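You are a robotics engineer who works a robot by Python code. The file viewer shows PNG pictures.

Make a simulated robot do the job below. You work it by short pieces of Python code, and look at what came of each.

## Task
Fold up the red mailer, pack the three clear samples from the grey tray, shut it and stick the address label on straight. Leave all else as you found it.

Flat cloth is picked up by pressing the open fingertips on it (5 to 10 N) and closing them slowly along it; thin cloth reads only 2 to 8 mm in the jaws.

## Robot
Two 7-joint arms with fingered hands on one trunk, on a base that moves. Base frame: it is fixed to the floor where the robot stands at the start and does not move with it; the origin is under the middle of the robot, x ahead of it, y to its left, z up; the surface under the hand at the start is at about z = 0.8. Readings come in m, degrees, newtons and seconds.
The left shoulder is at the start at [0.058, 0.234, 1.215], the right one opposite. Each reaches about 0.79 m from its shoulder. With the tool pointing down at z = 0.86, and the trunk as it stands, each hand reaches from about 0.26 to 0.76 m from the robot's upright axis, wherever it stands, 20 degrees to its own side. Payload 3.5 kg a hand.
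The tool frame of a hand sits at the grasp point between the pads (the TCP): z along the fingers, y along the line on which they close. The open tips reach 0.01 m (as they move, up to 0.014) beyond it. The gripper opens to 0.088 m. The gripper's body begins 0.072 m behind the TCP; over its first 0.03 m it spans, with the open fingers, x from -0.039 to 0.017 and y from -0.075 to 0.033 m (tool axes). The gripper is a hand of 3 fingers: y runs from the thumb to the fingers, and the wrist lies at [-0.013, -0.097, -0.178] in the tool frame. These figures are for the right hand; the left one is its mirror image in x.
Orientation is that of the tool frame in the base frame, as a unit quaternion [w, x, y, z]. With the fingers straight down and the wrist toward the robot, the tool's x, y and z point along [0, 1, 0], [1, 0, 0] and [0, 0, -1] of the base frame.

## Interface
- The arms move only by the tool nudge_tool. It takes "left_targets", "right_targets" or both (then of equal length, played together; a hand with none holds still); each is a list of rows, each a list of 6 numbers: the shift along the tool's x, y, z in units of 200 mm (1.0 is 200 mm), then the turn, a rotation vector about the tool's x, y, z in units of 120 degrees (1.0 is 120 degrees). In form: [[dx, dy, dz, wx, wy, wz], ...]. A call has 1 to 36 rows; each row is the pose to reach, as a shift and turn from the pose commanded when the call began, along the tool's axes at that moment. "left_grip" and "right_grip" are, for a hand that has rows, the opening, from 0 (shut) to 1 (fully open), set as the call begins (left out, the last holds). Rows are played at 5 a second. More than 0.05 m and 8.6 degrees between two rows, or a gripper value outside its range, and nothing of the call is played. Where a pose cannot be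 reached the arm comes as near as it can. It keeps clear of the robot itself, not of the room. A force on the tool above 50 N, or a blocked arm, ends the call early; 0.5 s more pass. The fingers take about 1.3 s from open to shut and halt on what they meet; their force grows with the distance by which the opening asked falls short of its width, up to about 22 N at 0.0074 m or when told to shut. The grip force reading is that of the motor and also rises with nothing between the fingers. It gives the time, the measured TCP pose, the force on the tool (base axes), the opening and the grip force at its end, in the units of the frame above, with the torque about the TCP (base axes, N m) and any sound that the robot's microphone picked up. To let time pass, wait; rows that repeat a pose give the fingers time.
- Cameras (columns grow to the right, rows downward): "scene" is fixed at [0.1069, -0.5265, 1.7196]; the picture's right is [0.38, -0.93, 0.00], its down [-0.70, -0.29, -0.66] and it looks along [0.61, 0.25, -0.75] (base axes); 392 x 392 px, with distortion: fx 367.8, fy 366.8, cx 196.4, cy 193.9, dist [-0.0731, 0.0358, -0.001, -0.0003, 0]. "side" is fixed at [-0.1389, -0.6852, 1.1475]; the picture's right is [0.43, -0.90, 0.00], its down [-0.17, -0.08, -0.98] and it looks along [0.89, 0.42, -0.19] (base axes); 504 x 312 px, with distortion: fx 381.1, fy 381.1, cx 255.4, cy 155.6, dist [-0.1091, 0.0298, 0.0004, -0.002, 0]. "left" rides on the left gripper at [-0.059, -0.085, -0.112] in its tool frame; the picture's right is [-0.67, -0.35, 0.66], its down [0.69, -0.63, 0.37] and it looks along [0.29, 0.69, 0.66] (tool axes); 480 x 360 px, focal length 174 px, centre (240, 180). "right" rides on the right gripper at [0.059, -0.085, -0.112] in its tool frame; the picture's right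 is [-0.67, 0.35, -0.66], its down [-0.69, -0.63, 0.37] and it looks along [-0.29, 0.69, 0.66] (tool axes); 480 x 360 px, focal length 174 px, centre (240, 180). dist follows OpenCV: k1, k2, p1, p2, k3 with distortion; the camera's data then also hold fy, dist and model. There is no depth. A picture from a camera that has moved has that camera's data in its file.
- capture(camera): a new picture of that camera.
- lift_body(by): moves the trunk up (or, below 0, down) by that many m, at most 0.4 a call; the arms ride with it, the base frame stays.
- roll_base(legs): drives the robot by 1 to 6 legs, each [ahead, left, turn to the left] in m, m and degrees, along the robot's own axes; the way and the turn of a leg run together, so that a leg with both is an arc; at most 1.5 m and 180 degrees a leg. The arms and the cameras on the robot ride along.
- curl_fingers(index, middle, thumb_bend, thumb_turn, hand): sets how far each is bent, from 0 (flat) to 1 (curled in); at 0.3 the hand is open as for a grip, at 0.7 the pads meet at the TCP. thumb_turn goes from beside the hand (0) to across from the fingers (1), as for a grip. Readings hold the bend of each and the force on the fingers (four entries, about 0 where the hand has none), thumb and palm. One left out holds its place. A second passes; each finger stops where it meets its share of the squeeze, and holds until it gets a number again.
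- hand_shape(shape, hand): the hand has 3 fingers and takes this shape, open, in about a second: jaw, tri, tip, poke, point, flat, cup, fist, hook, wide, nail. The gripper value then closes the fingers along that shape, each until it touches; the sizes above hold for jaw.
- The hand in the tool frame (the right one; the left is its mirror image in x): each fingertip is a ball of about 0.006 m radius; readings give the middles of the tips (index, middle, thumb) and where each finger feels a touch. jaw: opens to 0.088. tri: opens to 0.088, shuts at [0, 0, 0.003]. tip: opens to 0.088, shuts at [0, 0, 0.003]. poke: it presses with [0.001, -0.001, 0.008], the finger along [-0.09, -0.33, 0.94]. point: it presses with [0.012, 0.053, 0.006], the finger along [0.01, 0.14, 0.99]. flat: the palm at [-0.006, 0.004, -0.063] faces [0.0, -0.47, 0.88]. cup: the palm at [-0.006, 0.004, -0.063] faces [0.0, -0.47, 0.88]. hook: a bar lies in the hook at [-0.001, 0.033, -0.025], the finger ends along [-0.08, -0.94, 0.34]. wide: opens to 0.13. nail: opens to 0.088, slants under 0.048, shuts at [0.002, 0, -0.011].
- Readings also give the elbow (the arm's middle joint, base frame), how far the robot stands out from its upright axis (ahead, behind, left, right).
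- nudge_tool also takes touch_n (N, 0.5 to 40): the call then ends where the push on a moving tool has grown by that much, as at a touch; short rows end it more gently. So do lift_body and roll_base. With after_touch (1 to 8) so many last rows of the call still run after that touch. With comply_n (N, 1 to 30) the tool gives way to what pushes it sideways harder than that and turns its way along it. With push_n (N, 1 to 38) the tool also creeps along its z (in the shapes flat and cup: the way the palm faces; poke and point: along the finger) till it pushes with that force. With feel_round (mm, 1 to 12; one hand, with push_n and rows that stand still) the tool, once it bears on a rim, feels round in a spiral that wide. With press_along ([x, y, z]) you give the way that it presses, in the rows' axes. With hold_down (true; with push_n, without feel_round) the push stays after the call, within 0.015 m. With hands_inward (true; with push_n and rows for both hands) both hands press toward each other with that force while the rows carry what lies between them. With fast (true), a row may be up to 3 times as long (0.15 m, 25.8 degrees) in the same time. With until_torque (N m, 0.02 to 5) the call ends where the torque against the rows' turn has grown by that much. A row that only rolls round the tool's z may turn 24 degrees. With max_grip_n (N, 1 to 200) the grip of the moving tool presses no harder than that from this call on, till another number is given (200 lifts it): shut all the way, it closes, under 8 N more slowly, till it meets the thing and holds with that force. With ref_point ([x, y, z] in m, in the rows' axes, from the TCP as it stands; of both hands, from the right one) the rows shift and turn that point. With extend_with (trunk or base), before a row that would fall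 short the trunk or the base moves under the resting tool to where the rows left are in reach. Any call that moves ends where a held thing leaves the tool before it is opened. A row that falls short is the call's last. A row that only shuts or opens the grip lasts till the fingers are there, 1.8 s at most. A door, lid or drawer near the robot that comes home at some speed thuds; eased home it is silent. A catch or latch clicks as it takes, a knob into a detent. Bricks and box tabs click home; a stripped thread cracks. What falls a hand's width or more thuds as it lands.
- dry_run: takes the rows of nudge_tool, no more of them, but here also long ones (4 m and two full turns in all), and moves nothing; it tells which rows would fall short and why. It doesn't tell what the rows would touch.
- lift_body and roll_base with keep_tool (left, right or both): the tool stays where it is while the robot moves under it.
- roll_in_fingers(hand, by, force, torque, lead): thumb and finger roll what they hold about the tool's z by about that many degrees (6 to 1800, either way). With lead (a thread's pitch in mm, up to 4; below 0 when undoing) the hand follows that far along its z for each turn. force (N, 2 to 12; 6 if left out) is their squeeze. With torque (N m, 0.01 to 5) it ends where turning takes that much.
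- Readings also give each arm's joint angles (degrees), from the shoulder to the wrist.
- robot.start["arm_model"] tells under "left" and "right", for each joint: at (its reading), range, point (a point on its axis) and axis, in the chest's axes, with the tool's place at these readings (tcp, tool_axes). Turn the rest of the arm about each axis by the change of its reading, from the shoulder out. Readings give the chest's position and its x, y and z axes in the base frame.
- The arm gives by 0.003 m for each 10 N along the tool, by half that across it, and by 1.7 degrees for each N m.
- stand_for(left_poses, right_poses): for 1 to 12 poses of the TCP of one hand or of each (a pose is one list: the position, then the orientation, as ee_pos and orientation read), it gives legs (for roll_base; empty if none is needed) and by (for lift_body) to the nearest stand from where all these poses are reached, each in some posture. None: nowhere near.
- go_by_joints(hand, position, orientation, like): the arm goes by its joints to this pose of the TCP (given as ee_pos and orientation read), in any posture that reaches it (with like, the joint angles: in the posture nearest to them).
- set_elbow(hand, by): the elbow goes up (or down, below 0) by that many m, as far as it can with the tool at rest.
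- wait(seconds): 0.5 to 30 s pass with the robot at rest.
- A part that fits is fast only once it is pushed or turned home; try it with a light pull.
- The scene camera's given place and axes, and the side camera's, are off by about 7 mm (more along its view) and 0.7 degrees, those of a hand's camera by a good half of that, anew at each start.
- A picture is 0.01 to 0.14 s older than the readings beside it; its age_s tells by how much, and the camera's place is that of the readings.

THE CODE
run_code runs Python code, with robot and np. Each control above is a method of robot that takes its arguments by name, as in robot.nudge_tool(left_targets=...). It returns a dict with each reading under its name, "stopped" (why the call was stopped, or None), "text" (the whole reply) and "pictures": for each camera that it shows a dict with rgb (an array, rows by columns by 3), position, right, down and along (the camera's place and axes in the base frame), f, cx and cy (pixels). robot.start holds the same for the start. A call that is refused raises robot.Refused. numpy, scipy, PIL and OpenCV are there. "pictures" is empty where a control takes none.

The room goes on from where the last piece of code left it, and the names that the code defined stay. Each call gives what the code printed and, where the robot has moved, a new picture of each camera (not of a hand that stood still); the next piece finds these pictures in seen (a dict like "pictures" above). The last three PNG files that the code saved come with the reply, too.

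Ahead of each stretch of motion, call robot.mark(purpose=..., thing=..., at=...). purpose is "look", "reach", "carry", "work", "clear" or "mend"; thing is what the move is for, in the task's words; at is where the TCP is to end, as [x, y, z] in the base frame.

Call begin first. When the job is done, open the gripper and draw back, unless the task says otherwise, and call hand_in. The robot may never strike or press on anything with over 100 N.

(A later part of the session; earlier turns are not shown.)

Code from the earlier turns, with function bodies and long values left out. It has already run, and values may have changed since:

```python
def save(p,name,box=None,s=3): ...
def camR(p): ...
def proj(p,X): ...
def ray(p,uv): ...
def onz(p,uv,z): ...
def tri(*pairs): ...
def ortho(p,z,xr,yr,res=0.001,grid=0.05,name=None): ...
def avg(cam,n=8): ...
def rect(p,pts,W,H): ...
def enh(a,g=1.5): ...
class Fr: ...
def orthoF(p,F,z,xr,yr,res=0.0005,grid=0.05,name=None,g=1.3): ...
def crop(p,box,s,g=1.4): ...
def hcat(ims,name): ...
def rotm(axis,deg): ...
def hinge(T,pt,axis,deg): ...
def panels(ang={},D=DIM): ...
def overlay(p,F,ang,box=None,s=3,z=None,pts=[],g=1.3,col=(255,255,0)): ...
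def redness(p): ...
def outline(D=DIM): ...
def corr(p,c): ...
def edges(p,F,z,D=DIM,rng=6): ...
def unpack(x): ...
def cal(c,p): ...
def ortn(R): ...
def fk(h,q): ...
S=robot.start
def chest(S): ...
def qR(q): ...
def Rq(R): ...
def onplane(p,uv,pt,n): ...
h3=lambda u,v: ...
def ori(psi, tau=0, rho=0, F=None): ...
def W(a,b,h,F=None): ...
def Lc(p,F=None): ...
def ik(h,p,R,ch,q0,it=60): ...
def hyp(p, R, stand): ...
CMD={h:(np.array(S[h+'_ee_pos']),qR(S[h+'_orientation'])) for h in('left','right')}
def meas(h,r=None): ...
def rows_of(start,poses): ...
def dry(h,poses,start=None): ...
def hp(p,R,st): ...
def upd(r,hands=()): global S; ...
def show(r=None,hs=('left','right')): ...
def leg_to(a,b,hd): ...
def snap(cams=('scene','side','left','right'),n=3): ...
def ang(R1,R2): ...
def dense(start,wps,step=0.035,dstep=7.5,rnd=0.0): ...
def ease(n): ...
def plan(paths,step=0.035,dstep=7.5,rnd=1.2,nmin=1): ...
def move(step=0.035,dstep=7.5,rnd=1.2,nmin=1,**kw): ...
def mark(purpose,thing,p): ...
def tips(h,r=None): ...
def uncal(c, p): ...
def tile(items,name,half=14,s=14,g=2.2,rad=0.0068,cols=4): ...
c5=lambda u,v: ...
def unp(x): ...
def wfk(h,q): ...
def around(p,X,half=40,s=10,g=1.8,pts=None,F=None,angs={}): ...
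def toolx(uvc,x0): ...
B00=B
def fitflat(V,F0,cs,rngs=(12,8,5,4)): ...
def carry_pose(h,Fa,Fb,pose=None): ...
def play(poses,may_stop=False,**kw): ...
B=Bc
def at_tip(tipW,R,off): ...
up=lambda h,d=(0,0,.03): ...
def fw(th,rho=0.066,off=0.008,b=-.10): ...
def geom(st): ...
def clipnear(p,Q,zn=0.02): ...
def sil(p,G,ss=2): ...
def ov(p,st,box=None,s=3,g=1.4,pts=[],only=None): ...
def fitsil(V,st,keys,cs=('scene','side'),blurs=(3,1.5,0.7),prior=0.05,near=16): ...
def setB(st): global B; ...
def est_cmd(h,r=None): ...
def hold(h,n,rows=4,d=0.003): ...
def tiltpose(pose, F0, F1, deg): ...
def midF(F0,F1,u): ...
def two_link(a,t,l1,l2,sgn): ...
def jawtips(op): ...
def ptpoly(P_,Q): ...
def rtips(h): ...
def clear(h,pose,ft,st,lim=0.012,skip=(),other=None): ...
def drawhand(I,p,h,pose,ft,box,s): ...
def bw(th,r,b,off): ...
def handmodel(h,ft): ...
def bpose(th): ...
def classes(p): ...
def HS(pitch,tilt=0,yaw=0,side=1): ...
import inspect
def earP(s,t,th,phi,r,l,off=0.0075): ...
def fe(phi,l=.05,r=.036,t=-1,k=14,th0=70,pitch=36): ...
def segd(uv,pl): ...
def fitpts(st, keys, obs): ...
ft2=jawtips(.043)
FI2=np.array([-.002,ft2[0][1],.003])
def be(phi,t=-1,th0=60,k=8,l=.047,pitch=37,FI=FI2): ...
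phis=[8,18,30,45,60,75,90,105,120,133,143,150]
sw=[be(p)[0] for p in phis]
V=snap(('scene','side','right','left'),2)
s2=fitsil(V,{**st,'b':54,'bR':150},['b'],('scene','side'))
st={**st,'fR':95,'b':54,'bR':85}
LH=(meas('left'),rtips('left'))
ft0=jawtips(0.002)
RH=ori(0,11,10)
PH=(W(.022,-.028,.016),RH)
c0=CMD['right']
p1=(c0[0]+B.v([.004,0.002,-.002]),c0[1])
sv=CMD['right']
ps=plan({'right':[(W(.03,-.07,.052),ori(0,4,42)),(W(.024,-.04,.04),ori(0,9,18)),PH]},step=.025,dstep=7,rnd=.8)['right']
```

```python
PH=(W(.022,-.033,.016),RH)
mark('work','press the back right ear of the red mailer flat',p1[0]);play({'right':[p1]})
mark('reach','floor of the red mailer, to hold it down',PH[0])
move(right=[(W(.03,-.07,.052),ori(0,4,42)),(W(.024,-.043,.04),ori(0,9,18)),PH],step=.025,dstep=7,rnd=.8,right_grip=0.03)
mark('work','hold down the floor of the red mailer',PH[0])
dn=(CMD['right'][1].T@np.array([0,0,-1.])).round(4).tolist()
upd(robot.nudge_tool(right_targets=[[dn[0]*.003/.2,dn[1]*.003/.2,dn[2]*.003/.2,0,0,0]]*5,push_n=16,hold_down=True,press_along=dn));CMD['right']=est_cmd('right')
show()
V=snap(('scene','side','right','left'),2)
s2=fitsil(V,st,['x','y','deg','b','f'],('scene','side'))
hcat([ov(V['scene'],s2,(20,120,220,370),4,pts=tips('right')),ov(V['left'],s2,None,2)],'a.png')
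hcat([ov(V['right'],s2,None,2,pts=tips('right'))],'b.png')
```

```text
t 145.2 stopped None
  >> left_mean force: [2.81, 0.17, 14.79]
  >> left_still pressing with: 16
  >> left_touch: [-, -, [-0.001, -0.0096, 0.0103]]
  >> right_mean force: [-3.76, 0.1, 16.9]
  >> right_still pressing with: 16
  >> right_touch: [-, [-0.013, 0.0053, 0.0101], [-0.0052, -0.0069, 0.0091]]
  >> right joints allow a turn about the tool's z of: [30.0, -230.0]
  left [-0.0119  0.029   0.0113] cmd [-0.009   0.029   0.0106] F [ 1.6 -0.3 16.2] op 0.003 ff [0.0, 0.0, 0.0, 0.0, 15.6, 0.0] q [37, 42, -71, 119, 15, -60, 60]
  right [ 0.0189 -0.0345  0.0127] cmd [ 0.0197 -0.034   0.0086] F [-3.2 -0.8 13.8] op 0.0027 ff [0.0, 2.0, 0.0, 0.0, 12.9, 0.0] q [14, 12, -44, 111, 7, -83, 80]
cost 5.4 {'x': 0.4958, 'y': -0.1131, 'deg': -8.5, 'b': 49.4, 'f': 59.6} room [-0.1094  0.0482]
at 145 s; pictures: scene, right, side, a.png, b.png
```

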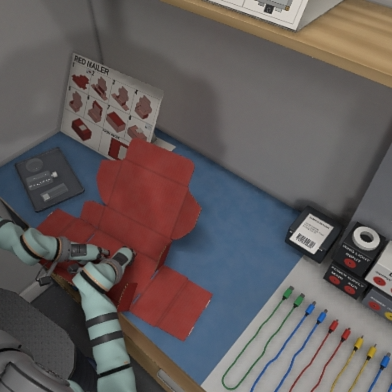

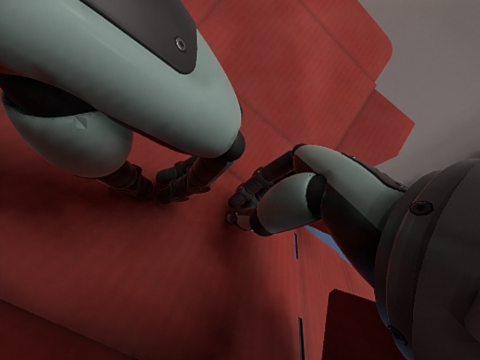

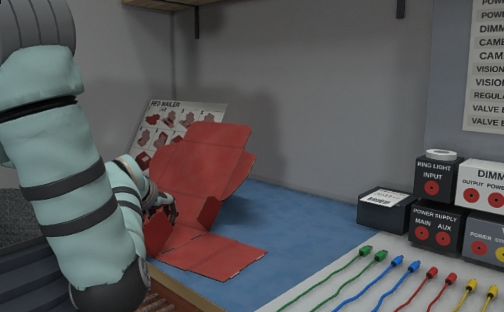

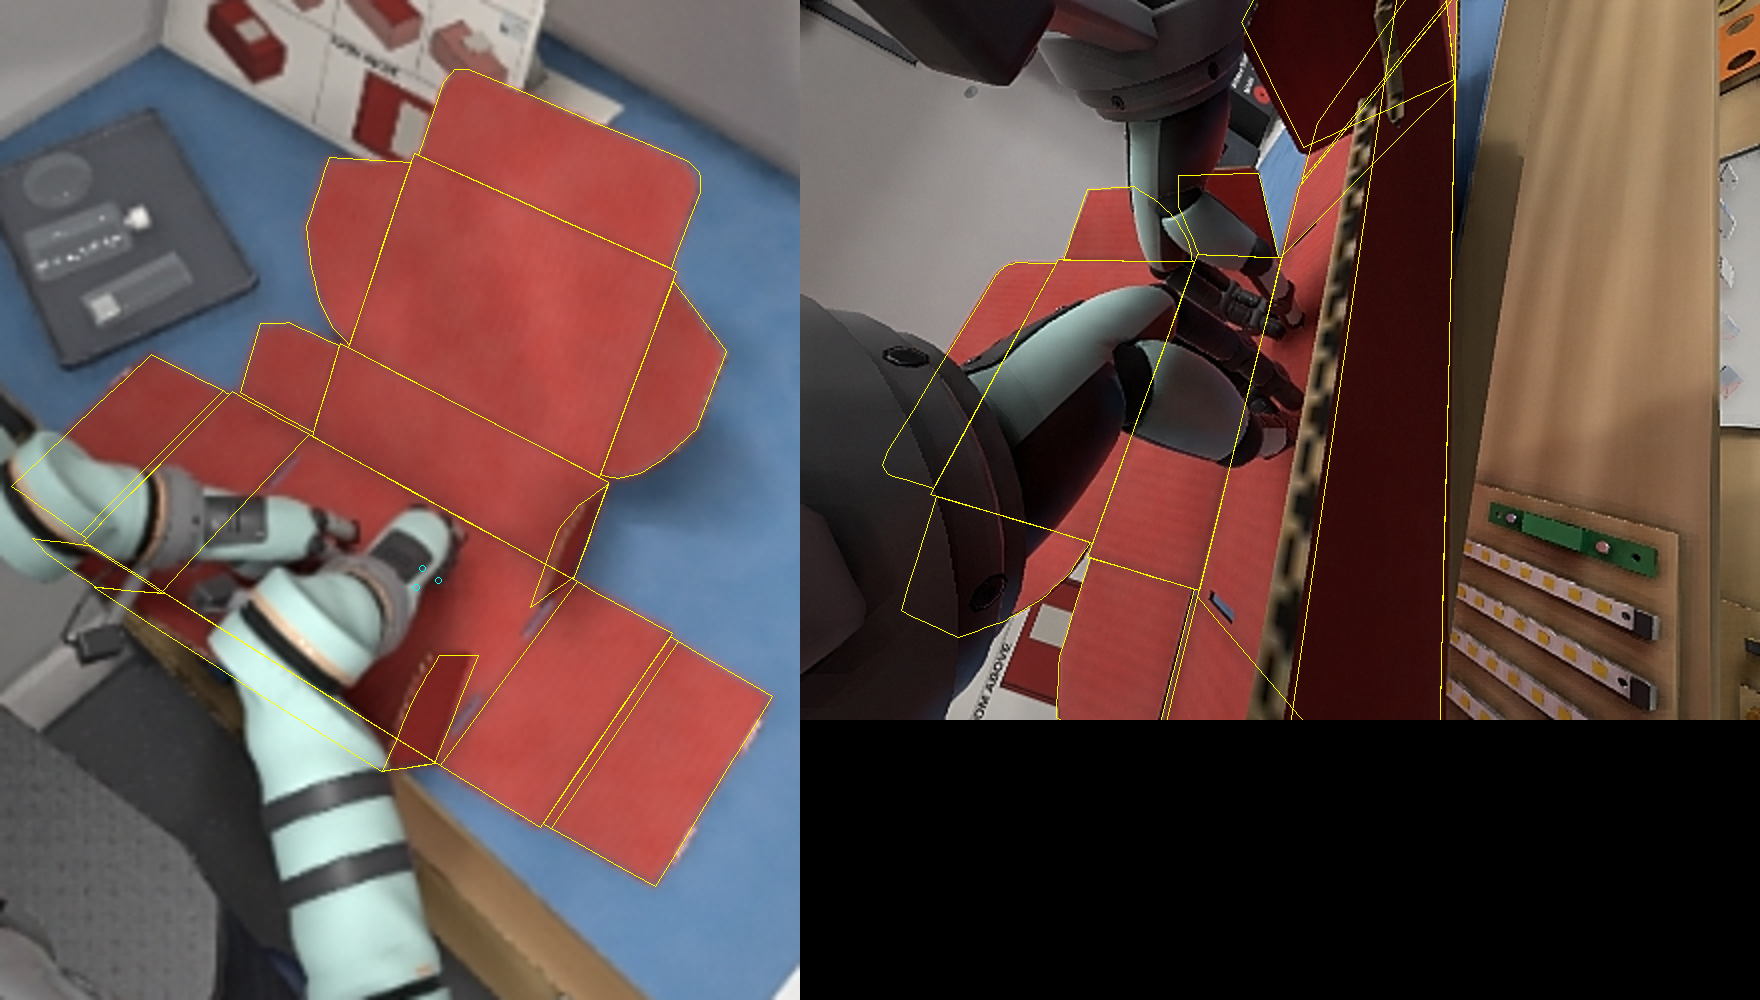

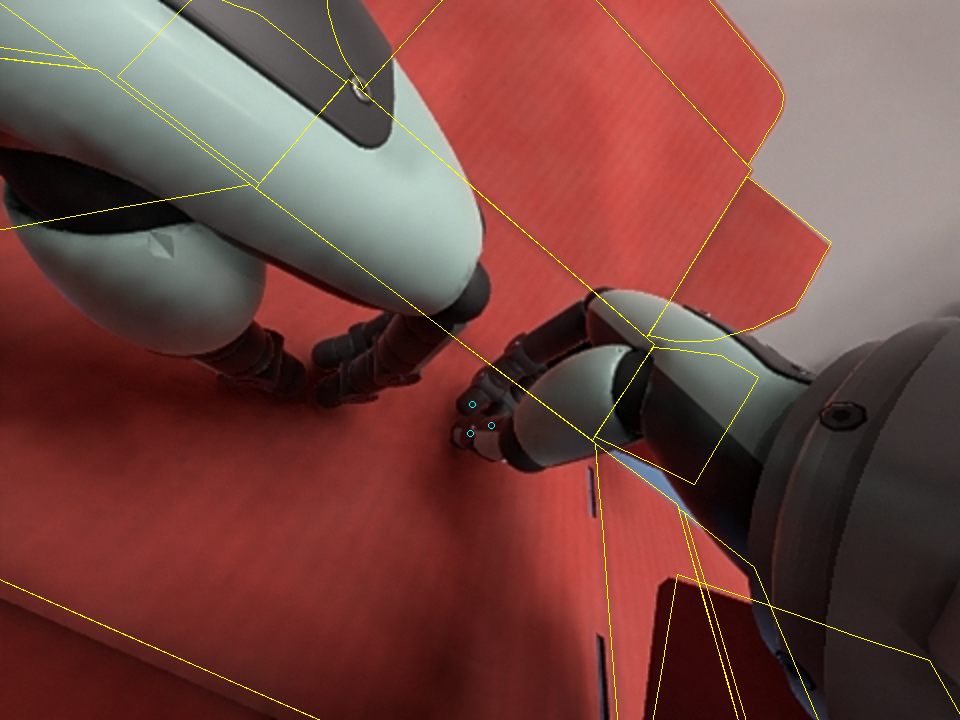

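```python
st={**s2,'bR':86};setB(st)
RHs=(meas('right'),rtips('right'))
ft1=jawtips(.084);TH=np.array(ft1[2])
def fe(phi,l=.05,t=1,pitch=36):
    th=np.interp(phi,[0,15,50,90,145],[60,73,72,67,61]);yaw=np.interp(phi,[0,90,165],[5,0,-10]);r=np.interp(phi,[0,60,150],[.04,.036,.03])
    return at_tip(earP(-1,t,th,phi,r,l),HS(pitch,0,yaw,-t),TH),th
pre=at_tip(earP(-1,1,60,0,.045,.052,off=.019),HS(36,0,8,-1),TH)
hi=(pre[0]+B.v([-0.008,.055,.022]),HS(36,0,8,-1))
CMD['left']=est_cmd('left')
way=[(W(-.008,.05,.04),ori(-42,12,8)),(W(-.015,.17,.075),ori(-20,8,-22)),(W(-.04,.24,.07),ori(-5,8,-45)),hi,pre]
ps=plan({'left':way},step=.04,dstep=8)['left']
for P in ps: print(Lc(P[0]),clear('left',P,ft1,st,lim=.018,other=RHs))
phis=[0,12,25,40,55,70,85,100,115,128,138,146]
sw=[fe(p)[0] for p in phis]
for p,P in zip(phis,sw): print(p,Lc(P[0]),clear('left',P,ft1,{**st,'f':fe(p)[1],'fL':p},lim=.018,other=RHs))
print(dry('left',ps+sw)['text'])
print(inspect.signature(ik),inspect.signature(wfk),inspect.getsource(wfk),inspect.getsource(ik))
```

```text
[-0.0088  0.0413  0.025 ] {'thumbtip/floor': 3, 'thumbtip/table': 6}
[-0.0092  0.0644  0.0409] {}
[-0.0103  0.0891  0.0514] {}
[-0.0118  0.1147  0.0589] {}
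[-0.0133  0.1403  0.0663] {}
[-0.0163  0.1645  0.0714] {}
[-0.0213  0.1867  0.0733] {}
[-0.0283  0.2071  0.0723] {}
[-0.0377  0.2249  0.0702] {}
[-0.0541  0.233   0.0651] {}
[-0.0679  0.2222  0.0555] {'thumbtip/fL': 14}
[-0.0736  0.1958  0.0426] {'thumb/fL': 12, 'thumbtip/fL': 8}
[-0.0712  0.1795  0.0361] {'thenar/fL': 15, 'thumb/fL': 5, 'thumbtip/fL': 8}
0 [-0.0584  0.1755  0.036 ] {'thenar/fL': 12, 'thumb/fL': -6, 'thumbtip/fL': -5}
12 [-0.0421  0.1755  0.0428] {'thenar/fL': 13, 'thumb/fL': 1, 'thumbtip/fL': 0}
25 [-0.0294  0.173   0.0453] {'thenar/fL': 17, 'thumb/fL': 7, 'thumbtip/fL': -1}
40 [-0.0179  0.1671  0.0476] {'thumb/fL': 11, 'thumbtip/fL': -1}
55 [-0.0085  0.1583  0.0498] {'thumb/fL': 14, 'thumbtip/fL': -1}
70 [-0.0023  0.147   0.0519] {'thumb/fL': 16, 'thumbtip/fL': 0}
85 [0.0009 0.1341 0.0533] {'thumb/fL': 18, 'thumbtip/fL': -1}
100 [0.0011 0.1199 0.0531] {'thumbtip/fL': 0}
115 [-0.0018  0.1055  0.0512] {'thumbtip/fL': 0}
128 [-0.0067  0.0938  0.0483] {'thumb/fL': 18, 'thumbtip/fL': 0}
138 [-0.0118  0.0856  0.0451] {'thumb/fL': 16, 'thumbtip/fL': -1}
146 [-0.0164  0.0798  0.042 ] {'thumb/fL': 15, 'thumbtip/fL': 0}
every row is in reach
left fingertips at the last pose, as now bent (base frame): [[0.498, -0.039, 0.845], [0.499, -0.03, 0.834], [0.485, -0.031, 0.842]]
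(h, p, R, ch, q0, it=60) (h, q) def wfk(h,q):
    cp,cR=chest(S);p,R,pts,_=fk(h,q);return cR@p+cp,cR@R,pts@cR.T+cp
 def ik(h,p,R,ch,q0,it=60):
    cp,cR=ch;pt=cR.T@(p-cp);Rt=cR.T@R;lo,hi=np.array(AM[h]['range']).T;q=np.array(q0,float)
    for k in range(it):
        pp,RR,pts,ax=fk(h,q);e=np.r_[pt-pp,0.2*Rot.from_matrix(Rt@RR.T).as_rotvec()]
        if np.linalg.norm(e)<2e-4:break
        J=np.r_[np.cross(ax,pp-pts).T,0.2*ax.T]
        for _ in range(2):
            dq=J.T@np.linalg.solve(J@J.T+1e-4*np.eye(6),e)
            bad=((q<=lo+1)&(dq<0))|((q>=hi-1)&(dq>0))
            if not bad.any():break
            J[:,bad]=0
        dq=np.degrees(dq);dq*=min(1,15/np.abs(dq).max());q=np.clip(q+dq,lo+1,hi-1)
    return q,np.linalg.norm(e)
at 145 s; pictures: scene, side
```

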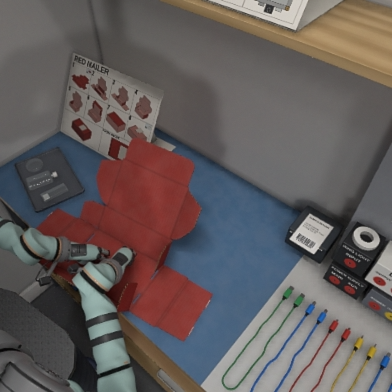

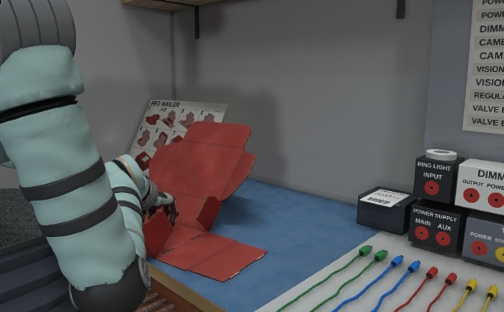

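```python
def elbows(h,ps):
    q=np.array(S[h+'_joint angles']);ch=chest(S);o=[]
    for p,R in ps:
        q,e=ik(h,p,R,ch,q);o.append((wfk(h,q)[2][3],q.copy(),e))
    return o
E=elbows('left',ps+sw);mb=max(B00.l(e[0])[1] for e in E)
print('elbow now',B00.l(S['left_elbow']).round(3),'max room b',round(mb,3),'min z',min(e[0][2] for e in E).round(3))
assert mb<0.57
mark('reach','front left ear of the red mailer',pre[0])
play({'left':ps},left_grip=1.0);show()
V=snap(('scene','side','left'),2)
s2=fitsil(V,st,['x','y','deg','b','f'],('scene','side'))
print(Lc(tips('left')))
hcat([ov(V['scene'],s2,(0,160,180,340),5,pts=tips('left')),ov(V['left'],s2,None,2,pts=tips('left'))],'a.png')
```

```text
elbow now [-0.333  0.422  1.005] max room b 0.532 min z 1.009
t 149.0 stopped None
  >> right_still pressing with: 16
  >> right_touch: [-, [-0.0128, 0.0054, 0.0093], -]
  >> left joints allow a turn about the tool's z of: [290.0, -90.0]
  left [-0.0731  0.181   0.0363] cmd [-0.0712  0.1795  0.0361] F [ 0.1 -0.1  0.6] op 0.0809 ff [0.1, 0.0, 0.0, 0.1, 0.0, 0.0] q [-14, 57, -29, 124, 20, -11, 84]
  right [ 0.0226 -0.032   0.0116] cmd [ 0.0205 -0.0334  0.0086] F [ 3.3  0.6 10.6] op 0.006 ff [0.0, 11.4, 0.0, 0.0, 0.0, 0.1] q [14, 12, -44, 111, 7, -83, 80]
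cost 4.8 {'x': 0.4956, 'y': -0.1127, 'deg': -8.5, 'b': 49.3, 'f': 61.0} room [-0.1098  0.0485]
[[-0.0244  0.1821  0.0433]
 [-0.0239  0.1911  0.0316]
 [-0.1225  0.1746  0.0317]]
at 152 s; pictures: scene, right, left, side, a.png
```

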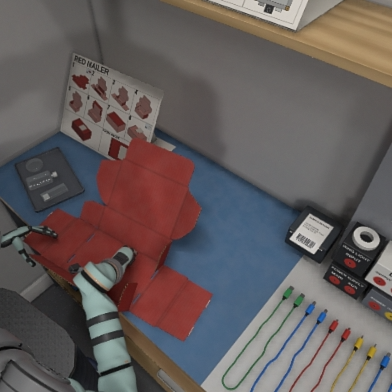

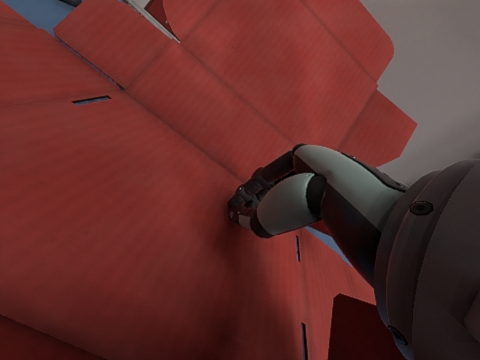

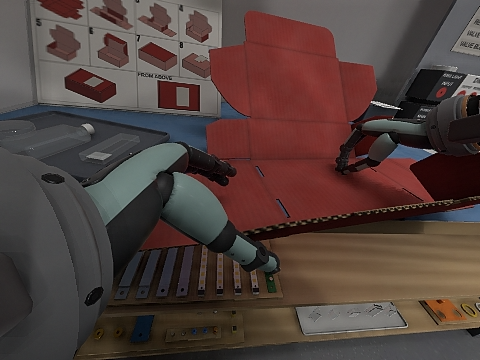

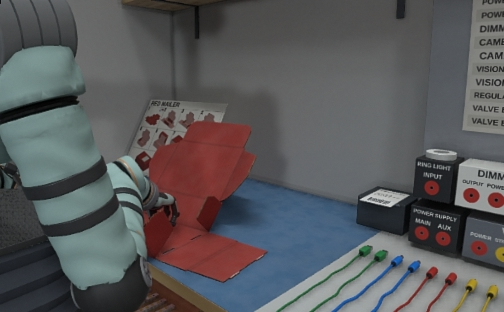

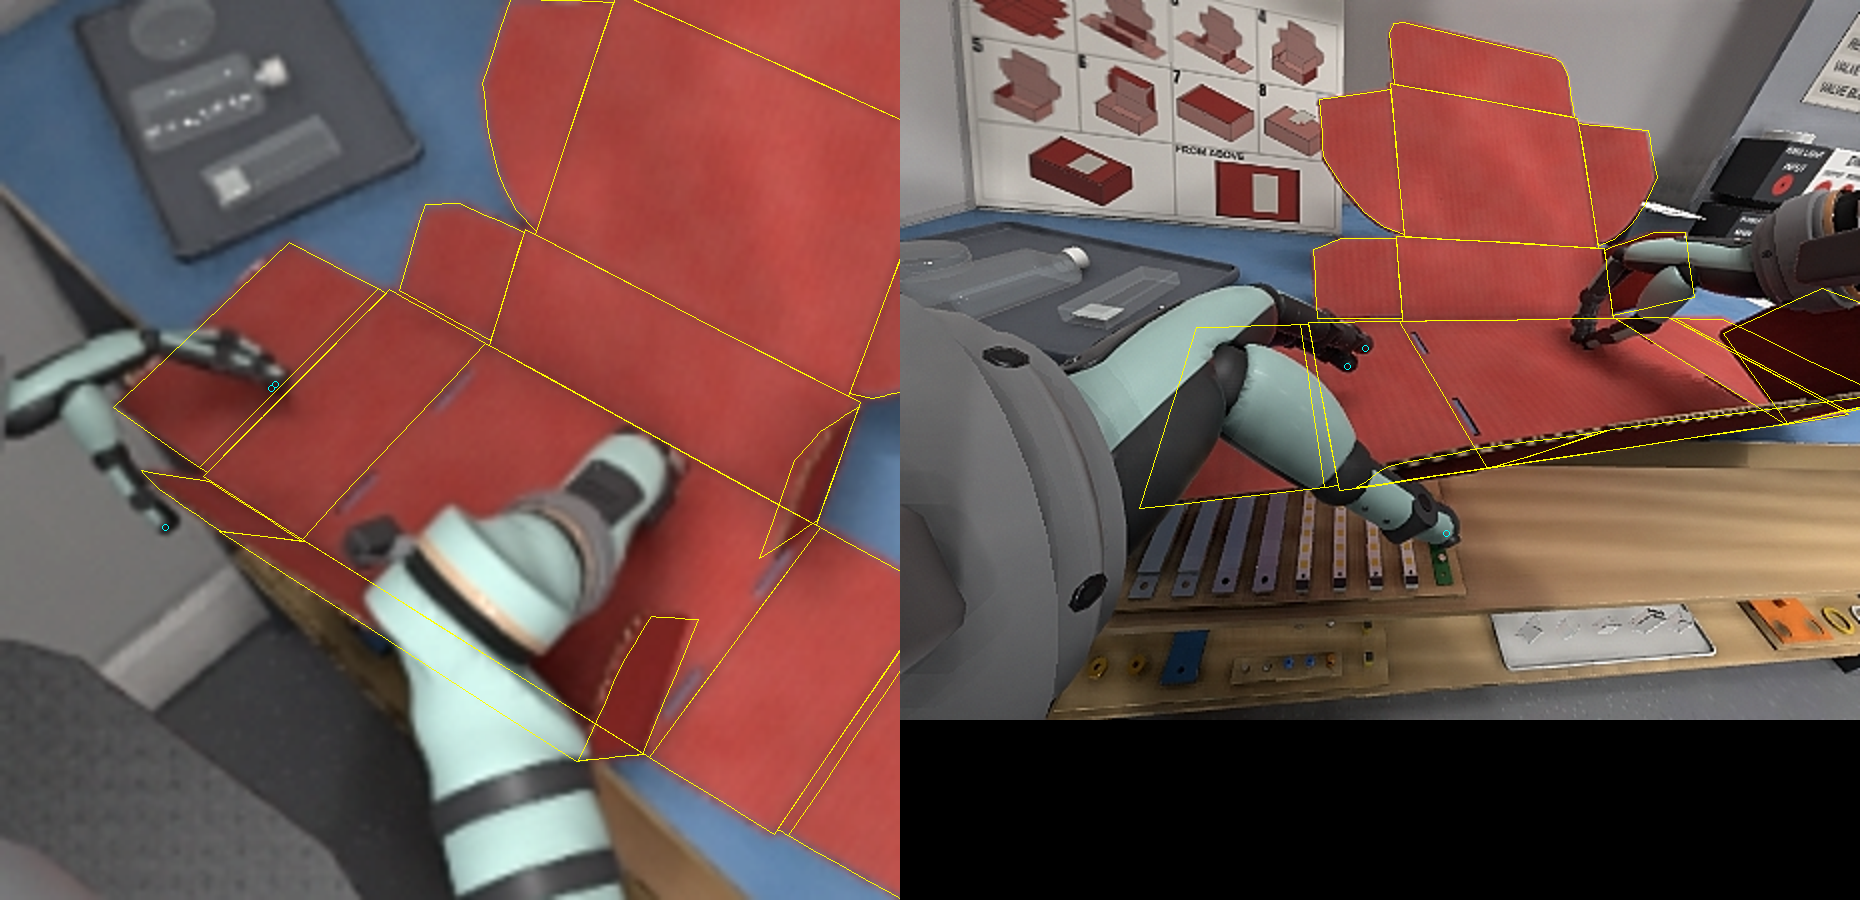

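```python
VS1=V
st=s2;setB(st)
sw=[fe(p)[0] for p in phis]
FIL=np.array([.002,ft1[0][1],.003])
preB=at_tip(earP(1,1,50,0,.052,.048,off=.022),HS(35,0,0,-1),FIL)
ret=[fe(122)[0],fe(95)[0],(W(.008,.17,.052),HS(36,0,0,-1)),(W(.05,.226,.048),HS(35,0,0,-1)),(preB[0]+B.v([.004,.055,.008]),preB[1]),preB]
sv=CMD['left'];CMD['left']=sw[-1];ps=plan({'left':ret},step=.026,rnd=.8)['left'];CMD['left']=sv
for P in ps[3:]: print(Lc(P[0]),clear('left',P,ft1,{**st,'fL':82},lim=.012))
print(max(B00.l(e[0])[1] for e in elbows('left',sw+ps)))
mark('work','fold in the front left ear of the red mailer',sw[-1][0])
play({'left':sw});show()
V=snap(('scene','side','left'),2)
s2={**st,'fL':146}
hcat([ov(V['scene'],s2,(0,160,180,340),5,pts=tips('left')),ov(V['left'],s2,None,2,pts=tips('left'))],'a.png')
```

```text
[0.0094 0.1657 0.052 ] {}
[0.0213 0.1878 0.0507] {}
[0.0368 0.2084 0.0493] {}
[0.0551 0.2225 0.0462] {}
[0.0757 0.2225 0.0408] {}
[0.0842 0.2065 0.036 ] {'indextip/bL': 10}
[0.0826 0.1813 0.0322] {'indextip/bL': 5}
[0.0818 0.1698 0.0306] {'index/bL': 7, 'indextip/bL': 2, 'middle/bL': 11, 'middletip/bL': 10}
0.5245366517140652
t 156.5 stopped None
  >> left_touch: [-, -, [-0.004, -0.0495, 0.0081]]
  >> right_still pressing with: 16
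  >> right_touch: [-, [-0.0133, 0.0027, 0.0071], -]
  >> left joints allow a turn about the tool's z of: [360.0, -80.0]
  left [-0.0147  0.0802  0.0432] cmd [-0.0164  0.0798  0.042 ] F [0.7 0.8 0.9] op 0.0781 ff [0.0, 0.0, 0.0, 0.0, 0.6, 0.0] q [23, 57, -55, 116, 37, -22, 92]
  right [ 0.0253 -0.0322  0.01  ] cmd [ 0.0209 -0.0337  0.0086] F [ 4.5  0.1 15.9] op 0.0059 ff [0.1, 14.6, 0.0, 0.1, 0.1, 0.0] q [14, 12, -44, 110, 6, -82, 80]
at 160 s; pictures: scene, left, side, a.png
```

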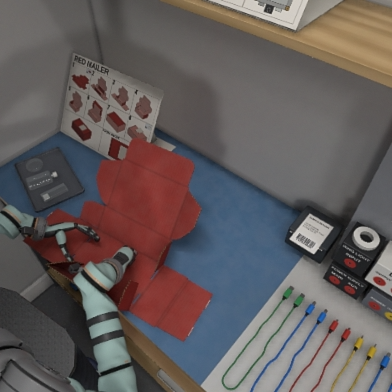

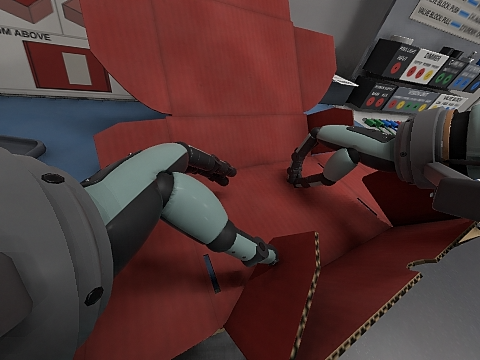

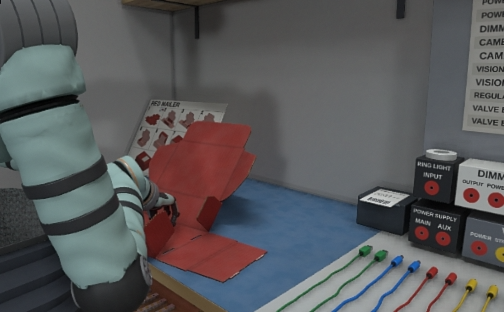

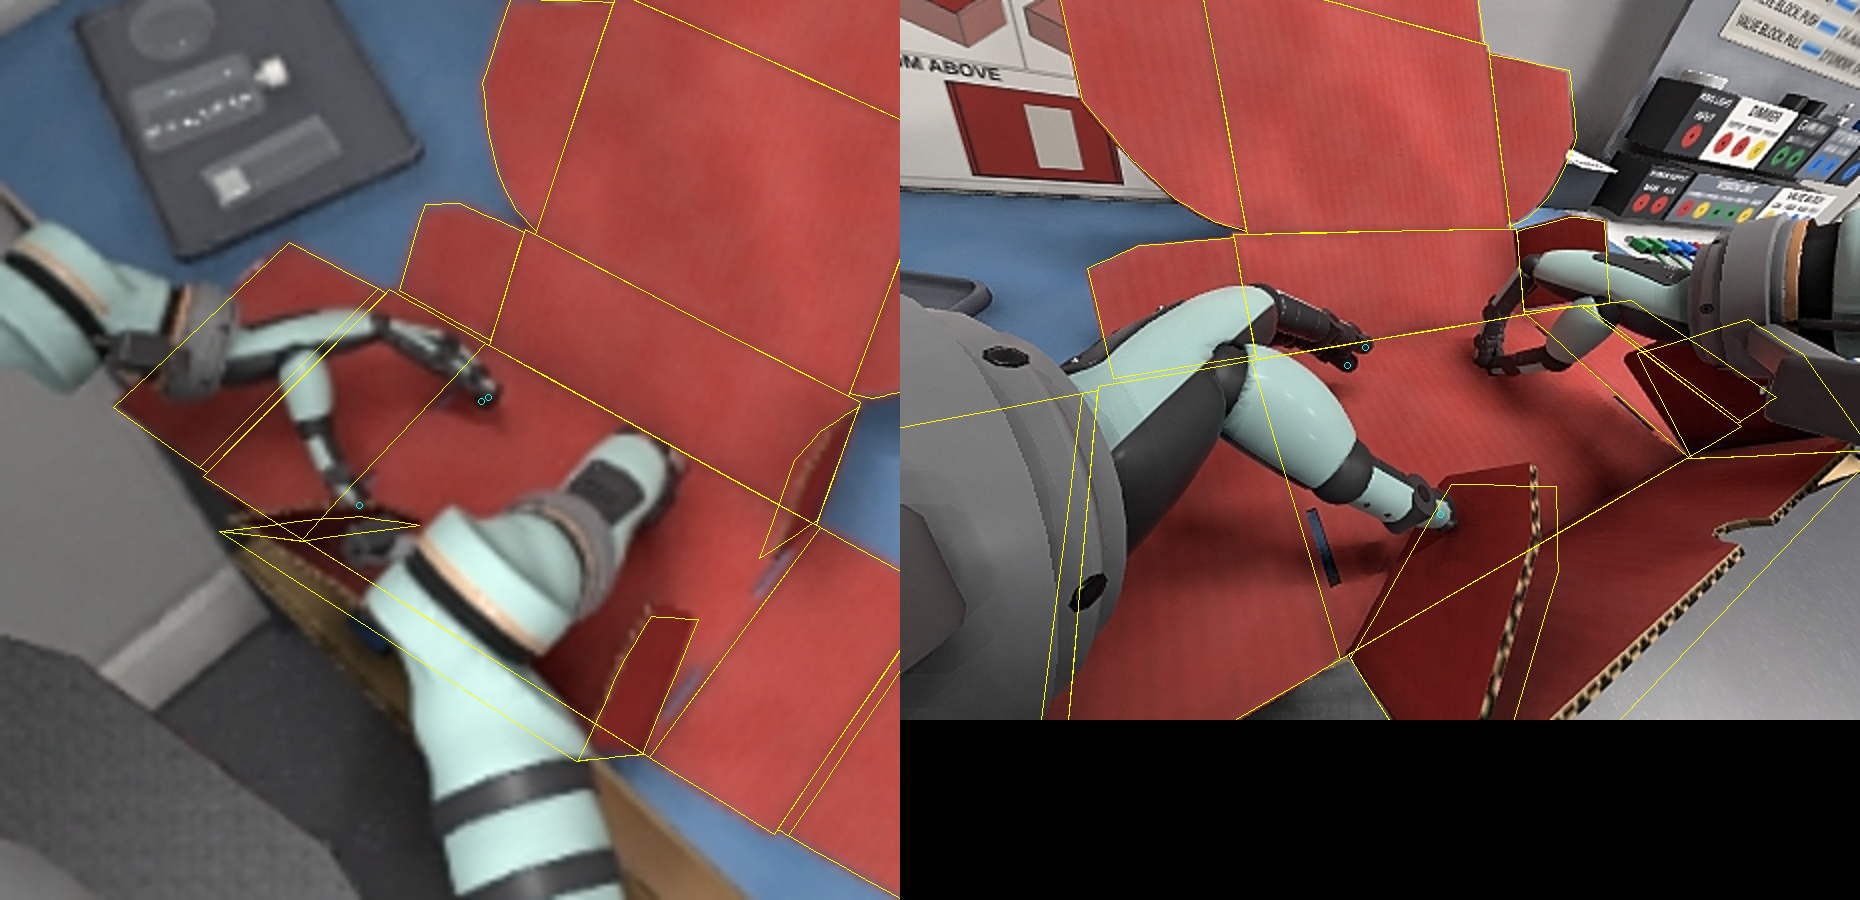

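```python
mark('reach','back left ear of the red mailer',preB[0]);play({'left':ps});show(hs=('left',))
def be(phi,t=1,l=.047,pitch=36):
    th=np.interp(phi,[0,15,50,90,145],[52,63,63,58,52]);yaw=np.interp(phi,[0,90,165],[0,-3,5]);r=np.interp(phi,[0,60,150],[.044,.032,.025])
    return at_tip(earP(1,t,th,phi,r,l),HS(pitch,0,yaw,-t),FI2*[-t,1,1]),th
phis=[6,17,30,45,60,75,90,105,120,132,141,147]
sw=[be(p)[0] for p in phis]
for p,P in zip(phis,sw): print(p,Lc(P[0]),clear('left',P,ft2,{**st,'f':66,'fL':82,'b':be(p)[1],'bL':p},lim=.012,other=RHs))
V=snap(('scene','side','left'),2);VS2=V
s2={**st,'f':66,'fL':82}
hcat([ov(V['scene'],s2,(0,160,180,340),5,pts=tips('left')),ov(V['left'],s2,None,2,pts=tips('left'))],'a.png')
```

```text
t 163.5 stopped None
  >> left_touch: [[-0.0062, 0.0332, -0.0264], -, -]
  >> right_still pressing with: 16
  >> right_touch: [-, [-0.0122, 0.003, 0.0069], -]
  >> left joints allow a turn about the tool's z of: [110.0, -140.0]
  left [0.0828 0.1712 0.0288] cmd [0.0818 0.1698 0.0306] F [0.7 1.9 1.1] op 0.0828 ff [1.6, 0.1, 0.0, 0.1, 0.0, 0.0] q [37, 64, -68, 96, 37, 4, 90]
6 [0.0778 0.1694 0.0392] {'index/bL': 7, 'indextip/bL': -4, 'middle/bL': 10, 'middletip/bL': 4}
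17 [0.0646 0.1691 0.0442] {'index/bL': 10, 'indextip/bL': -4, 'middletip/bL': 4}
30 [0.0542 0.1666 0.0467] {'indextip/bL': -4, 'middletip/bL': 4}
45 [0.0431 0.1609 0.0492] {'indextip/bL': -5, 'middletip/bL': 5}
60 [0.0347 0.1525 0.0511] {'indextip/bL': -5, 'middletip/bL': 5}
75 [0.03   0.1421 0.0541] {'indextip/bL': -5, 'middletip/bL': 5}
90 [0.0281 0.1304 0.0558] {'indextip/bL': -4, 'middletip/bL': 4}
105 [0.0285 0.1174 0.0552] {'thumb/fL': 12, 'thumbtip/fL': 12, 'indextip/bL': -3, 'middletip/bL': 3}
120 [0.0315 0.1047 0.0528] {'thumb/fL': 12, 'indextip/bL': -2, 'middletip/bL': 2}
132 [0.0356 0.0953 0.0495] {'thenar/fL': 11, 'indextip/bL': -1, 'middletip/bL': 1}
141 [0.0395 0.089  0.0461] {'thenar/fL': 11, 'indextip/bL': 0, 'middletip/bL': 0}
147 [0.0423 0.0852 0.0435] {'indextip/bL': 1, 'middle/bL': 12, 'middletip/bL': -1}
at 163 s; pictures: scene, left, side, a.png
```

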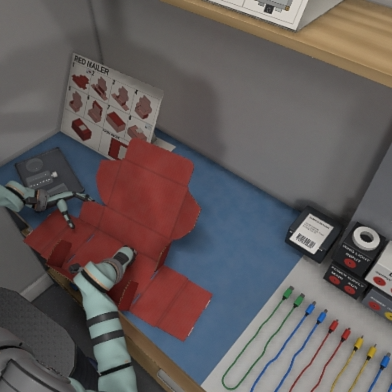

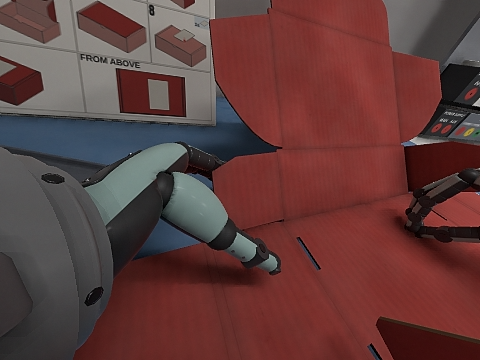

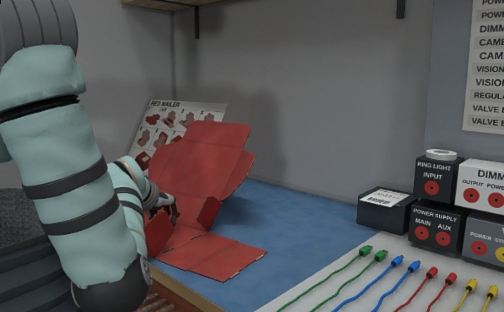

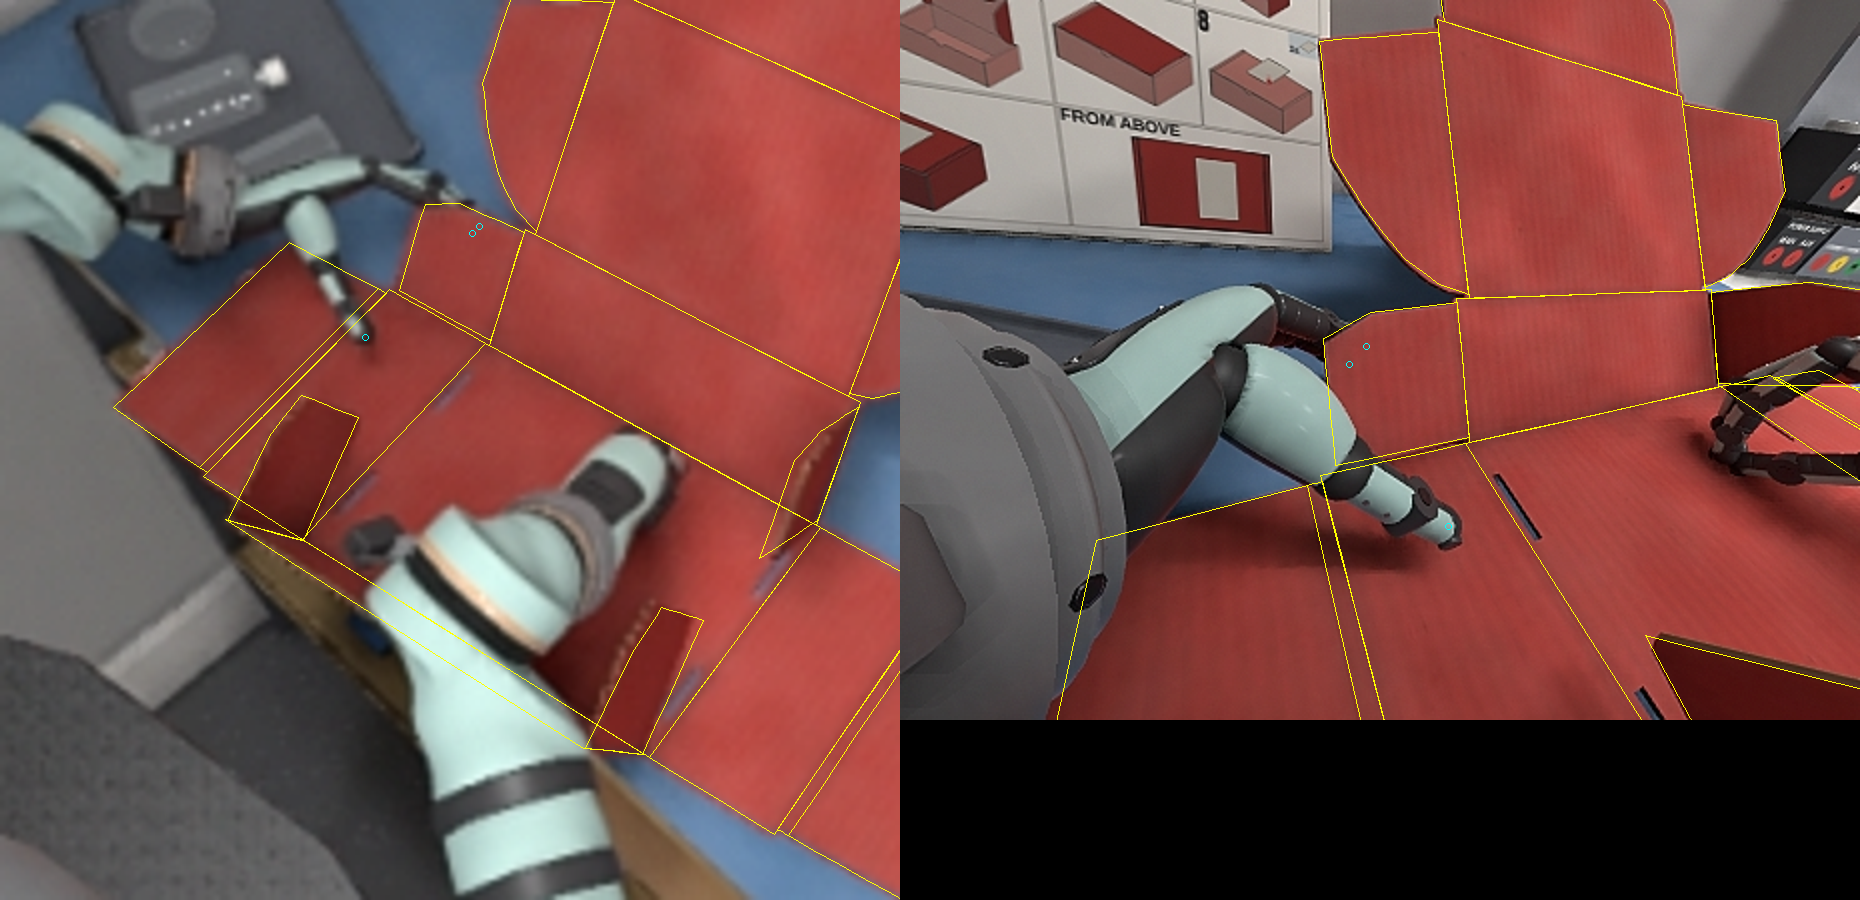

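```python
st={**st,'f':66,'fL':83}
mark('work','fold in the back left ear of the red mailer',sw[-1][0])
play({'left':sw},left_grip=0.5);show()
V=snap(('scene','side','left'),2)
s2=fitsil(V,{**st,'bL':147},['x','y','deg','b'],('scene','side'))
hcat([ov(V['scene'],s2,(0,120,220,340),4,pts=tips('left')),ov(V['left'],s2,None,2,pts=tips('left'))],'a.png')
```

```text
t 166.3 stopped None
  >> left_touch: [-, [0.013, 0.0331, 0.0066], -]
  >> right_still pressing with: 16
  >> right_touch: [-, [-0.0119, 0.0001, 0.0052], -]
  >> left joints allow a turn about the tool's z of: [310.0, -80.0]
  left [0.0429 0.0852 0.0444] cmd [0.0423 0.0852 0.0435] F [-0.3  0.7  1. ] op 0.0435 ff [0.0, 1.2, 0.0, 0.0, 0.0, 0.0] q [20, 49, -47, 110, 27, -25, 96]
  right [ 0.0223 -0.0327  0.0097] cmd [ 0.0209 -0.0337  0.0086] F [ 2.3 -2.2 16.2] op 0.0051 ff [0.0, 13.9, 0.0, 0.1, 0.1, 0.0] q [14, 12, -44, 110, 6, -83, 80]
cost 3.9 {'x': 0.4919, 'y': -0.1159, 'deg': -8.2, 'b': 51.3} room [-0.1124  0.0444]
at 166 s; pictures: scene, left, side, a.png
```

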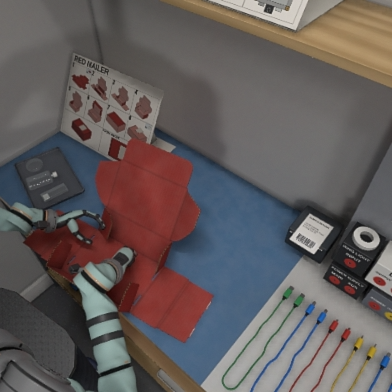

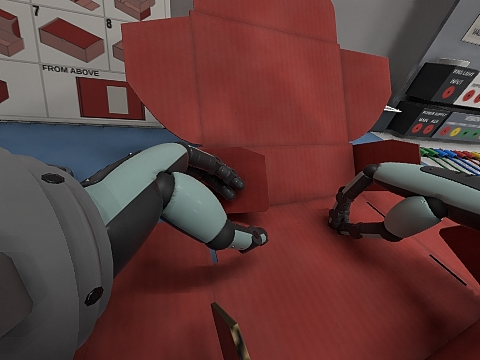

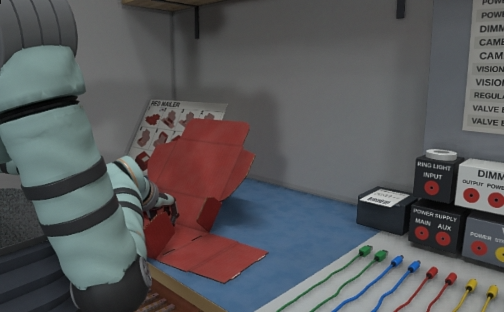

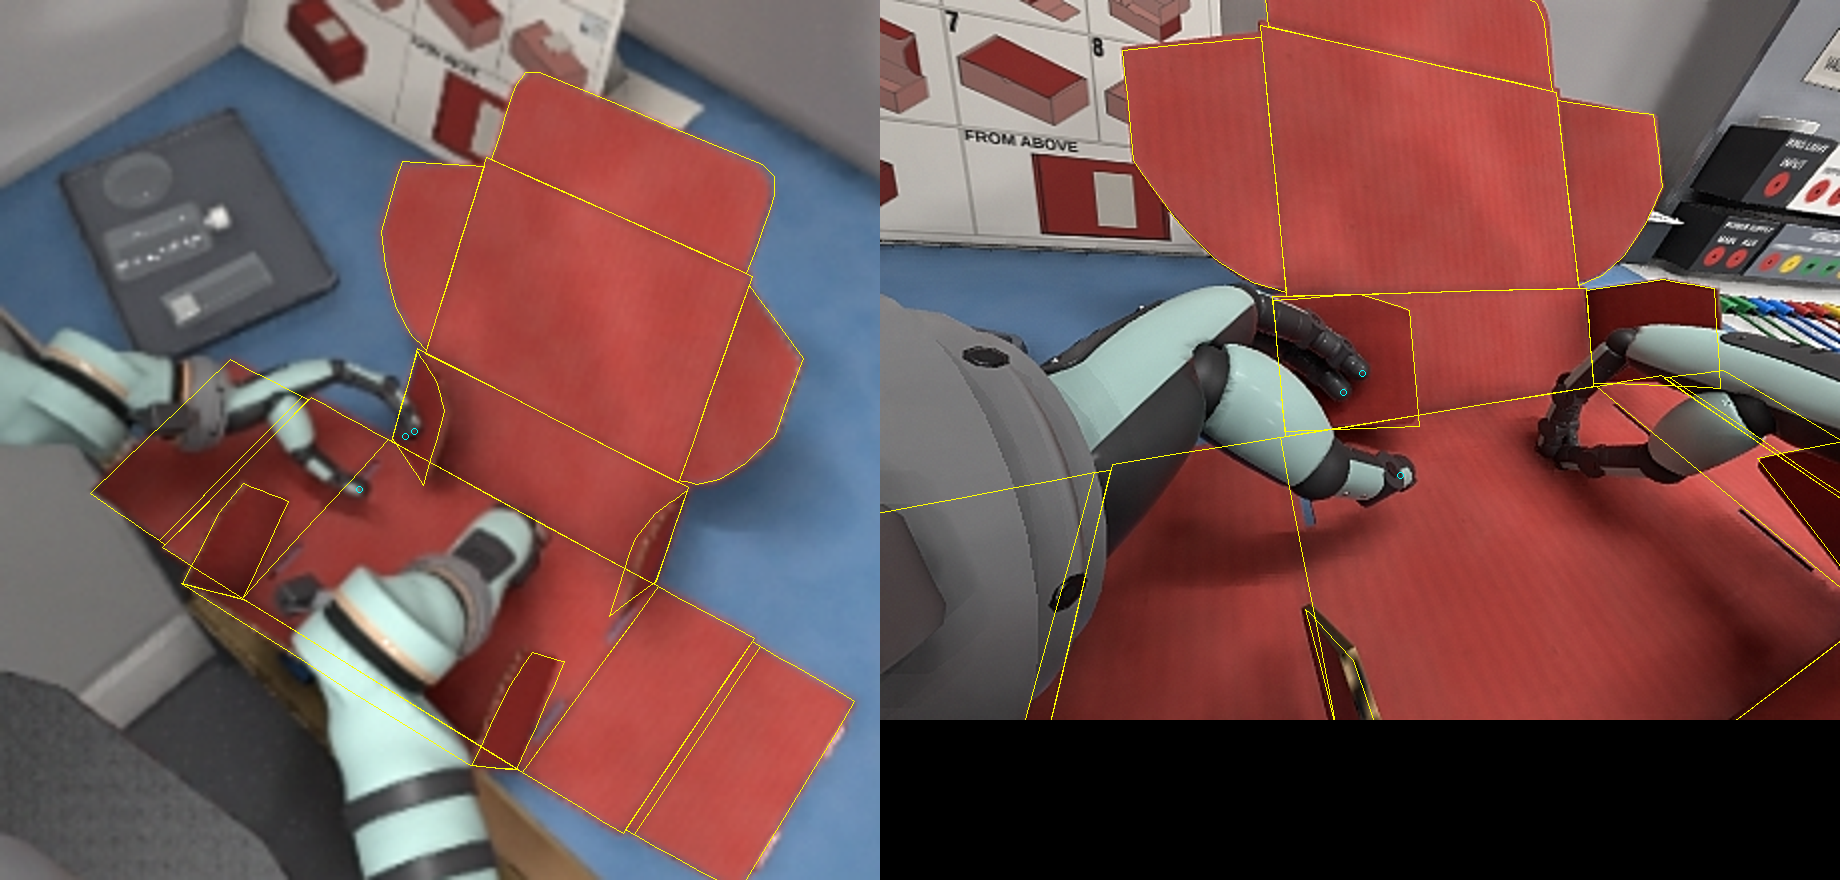

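```python
st={**s2,'bL':82};setB(st)
RHs=(meas('right'),rtips('right'))
print(S['left_fingertips'])
ftL=rtips('left');IDX=np.array(S['left_fingertips'][0])
edge=lambda b0:(lambda E:np.interp(b0,E[:,1],E[:,0]))(B.l(B00.w(np.array([[-.1855+.048*b,b,0] for b in(-.5,.7)]))))
print('edge',[round(edge(b),4) for b in(-.285,0,.2,.285)])
def sp(al,l,a,off=.0075,t=1):
    al=np.radians(al);return W(a,t*(.1235+l*np.cos(al)+off*np.sin(al)),.0015+l*np.sin(al)-off*np.cos(al))
for pitch,yaw in [(20,30),(25,20),(20,10),(15,25)]:
    R=HS(pitch,0,yaw,-1)
    ins=at_tip(sp(0,.143,-.056,.013),R,IDX);out=at_tip(sp(0,.185,-.058,.011),R,IDX)
    way=[at_tip(earP(1,1,54,115,.03,.047),HS(36,0,0,-1),IDX),(W(.01,.17,.058),HS(34,0,3,-1)),(W(-.045,.27,.05),HS(28,0,yaw*.6,-1)),(out[0]+B.v([0,.004,.025]),R),out,ins]
    ps=plan({'left':way},step=.035,rnd=.7)['left']
    up_=[at_tip(sp(al,.146,-.056),HS(pitch+al*.1,0,yaw*(1-al/300),-1),IDX) for al in range(0,111,10)]
    E=elbows('left',ps+up_)
    print(pitch,yaw,len(ps),'elbow b max',round(max(B00.l(e[0])[1] for e in E),3),'err',round(max(e[2] for e in E),4),E[len(ps)-1][1].round(),E[-1][1].round(),clear('left',ins,ftL,st,lim=.02),dry('left',ps+up_)['text'][:60])
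```

```text
[[-0.0051, 0.0283, 0.0043], [0.0085, 0.0265, 0.0025], [-0.0001, -0.0291, 0.0011]]
edge [np.float64(-0.1229), np.float64(-0.072), np.float64(-0.0362), np.float64(-0.021)]
20 30 11 elbow b max 0.504 err 0.0008 [-26.  38. -19.  99.   8.  29.  73.] [-37. -15. -13. 142.  55. -59.  23.] {'index/iL': 9, 'indextip/iL': -2, 'middletip/iL': 13} left hand would fall short: row 21 (row 21: joint 4 at its e
25 20 11 elbow b max 0.51 err 0.0097 [-22.  50. -25. 101.  12.  26.  74.] [-32. -22.  -7. 143.  59. -79.  25.] {'index/iL': 8, 'indextip/iL': -4, 'middle/iL': 18, 'middletip/iL': 12} left hand would fall short: row 20, 21, 22, 23 (row 20: join
20 10 11 elbow b max 0.524 err 0.0003 [-11.  62. -40.  96.  14.  37.  79.] [-20.  19. -16. 143.  52. -57.  59.] {'index/iL': 8, 'indextip/iL': -3, 'middle/iL': 19, 'middletip/iL': 13} every row is in reach
left fingertips at the last pose, as n
15 25 11 elbow b max 0.507 err 0.0001 [-22.  44. -25.  96.  11.  35.  76.] [-21.  29. -27. 141.  17. -34.  82.] {'index/iL': 10, 'indextip/iL': 0, 'middletip/iL': 15} every row is in reach
left fingertips at the last pose, as n
at 166 s; pictures: scene, side
```

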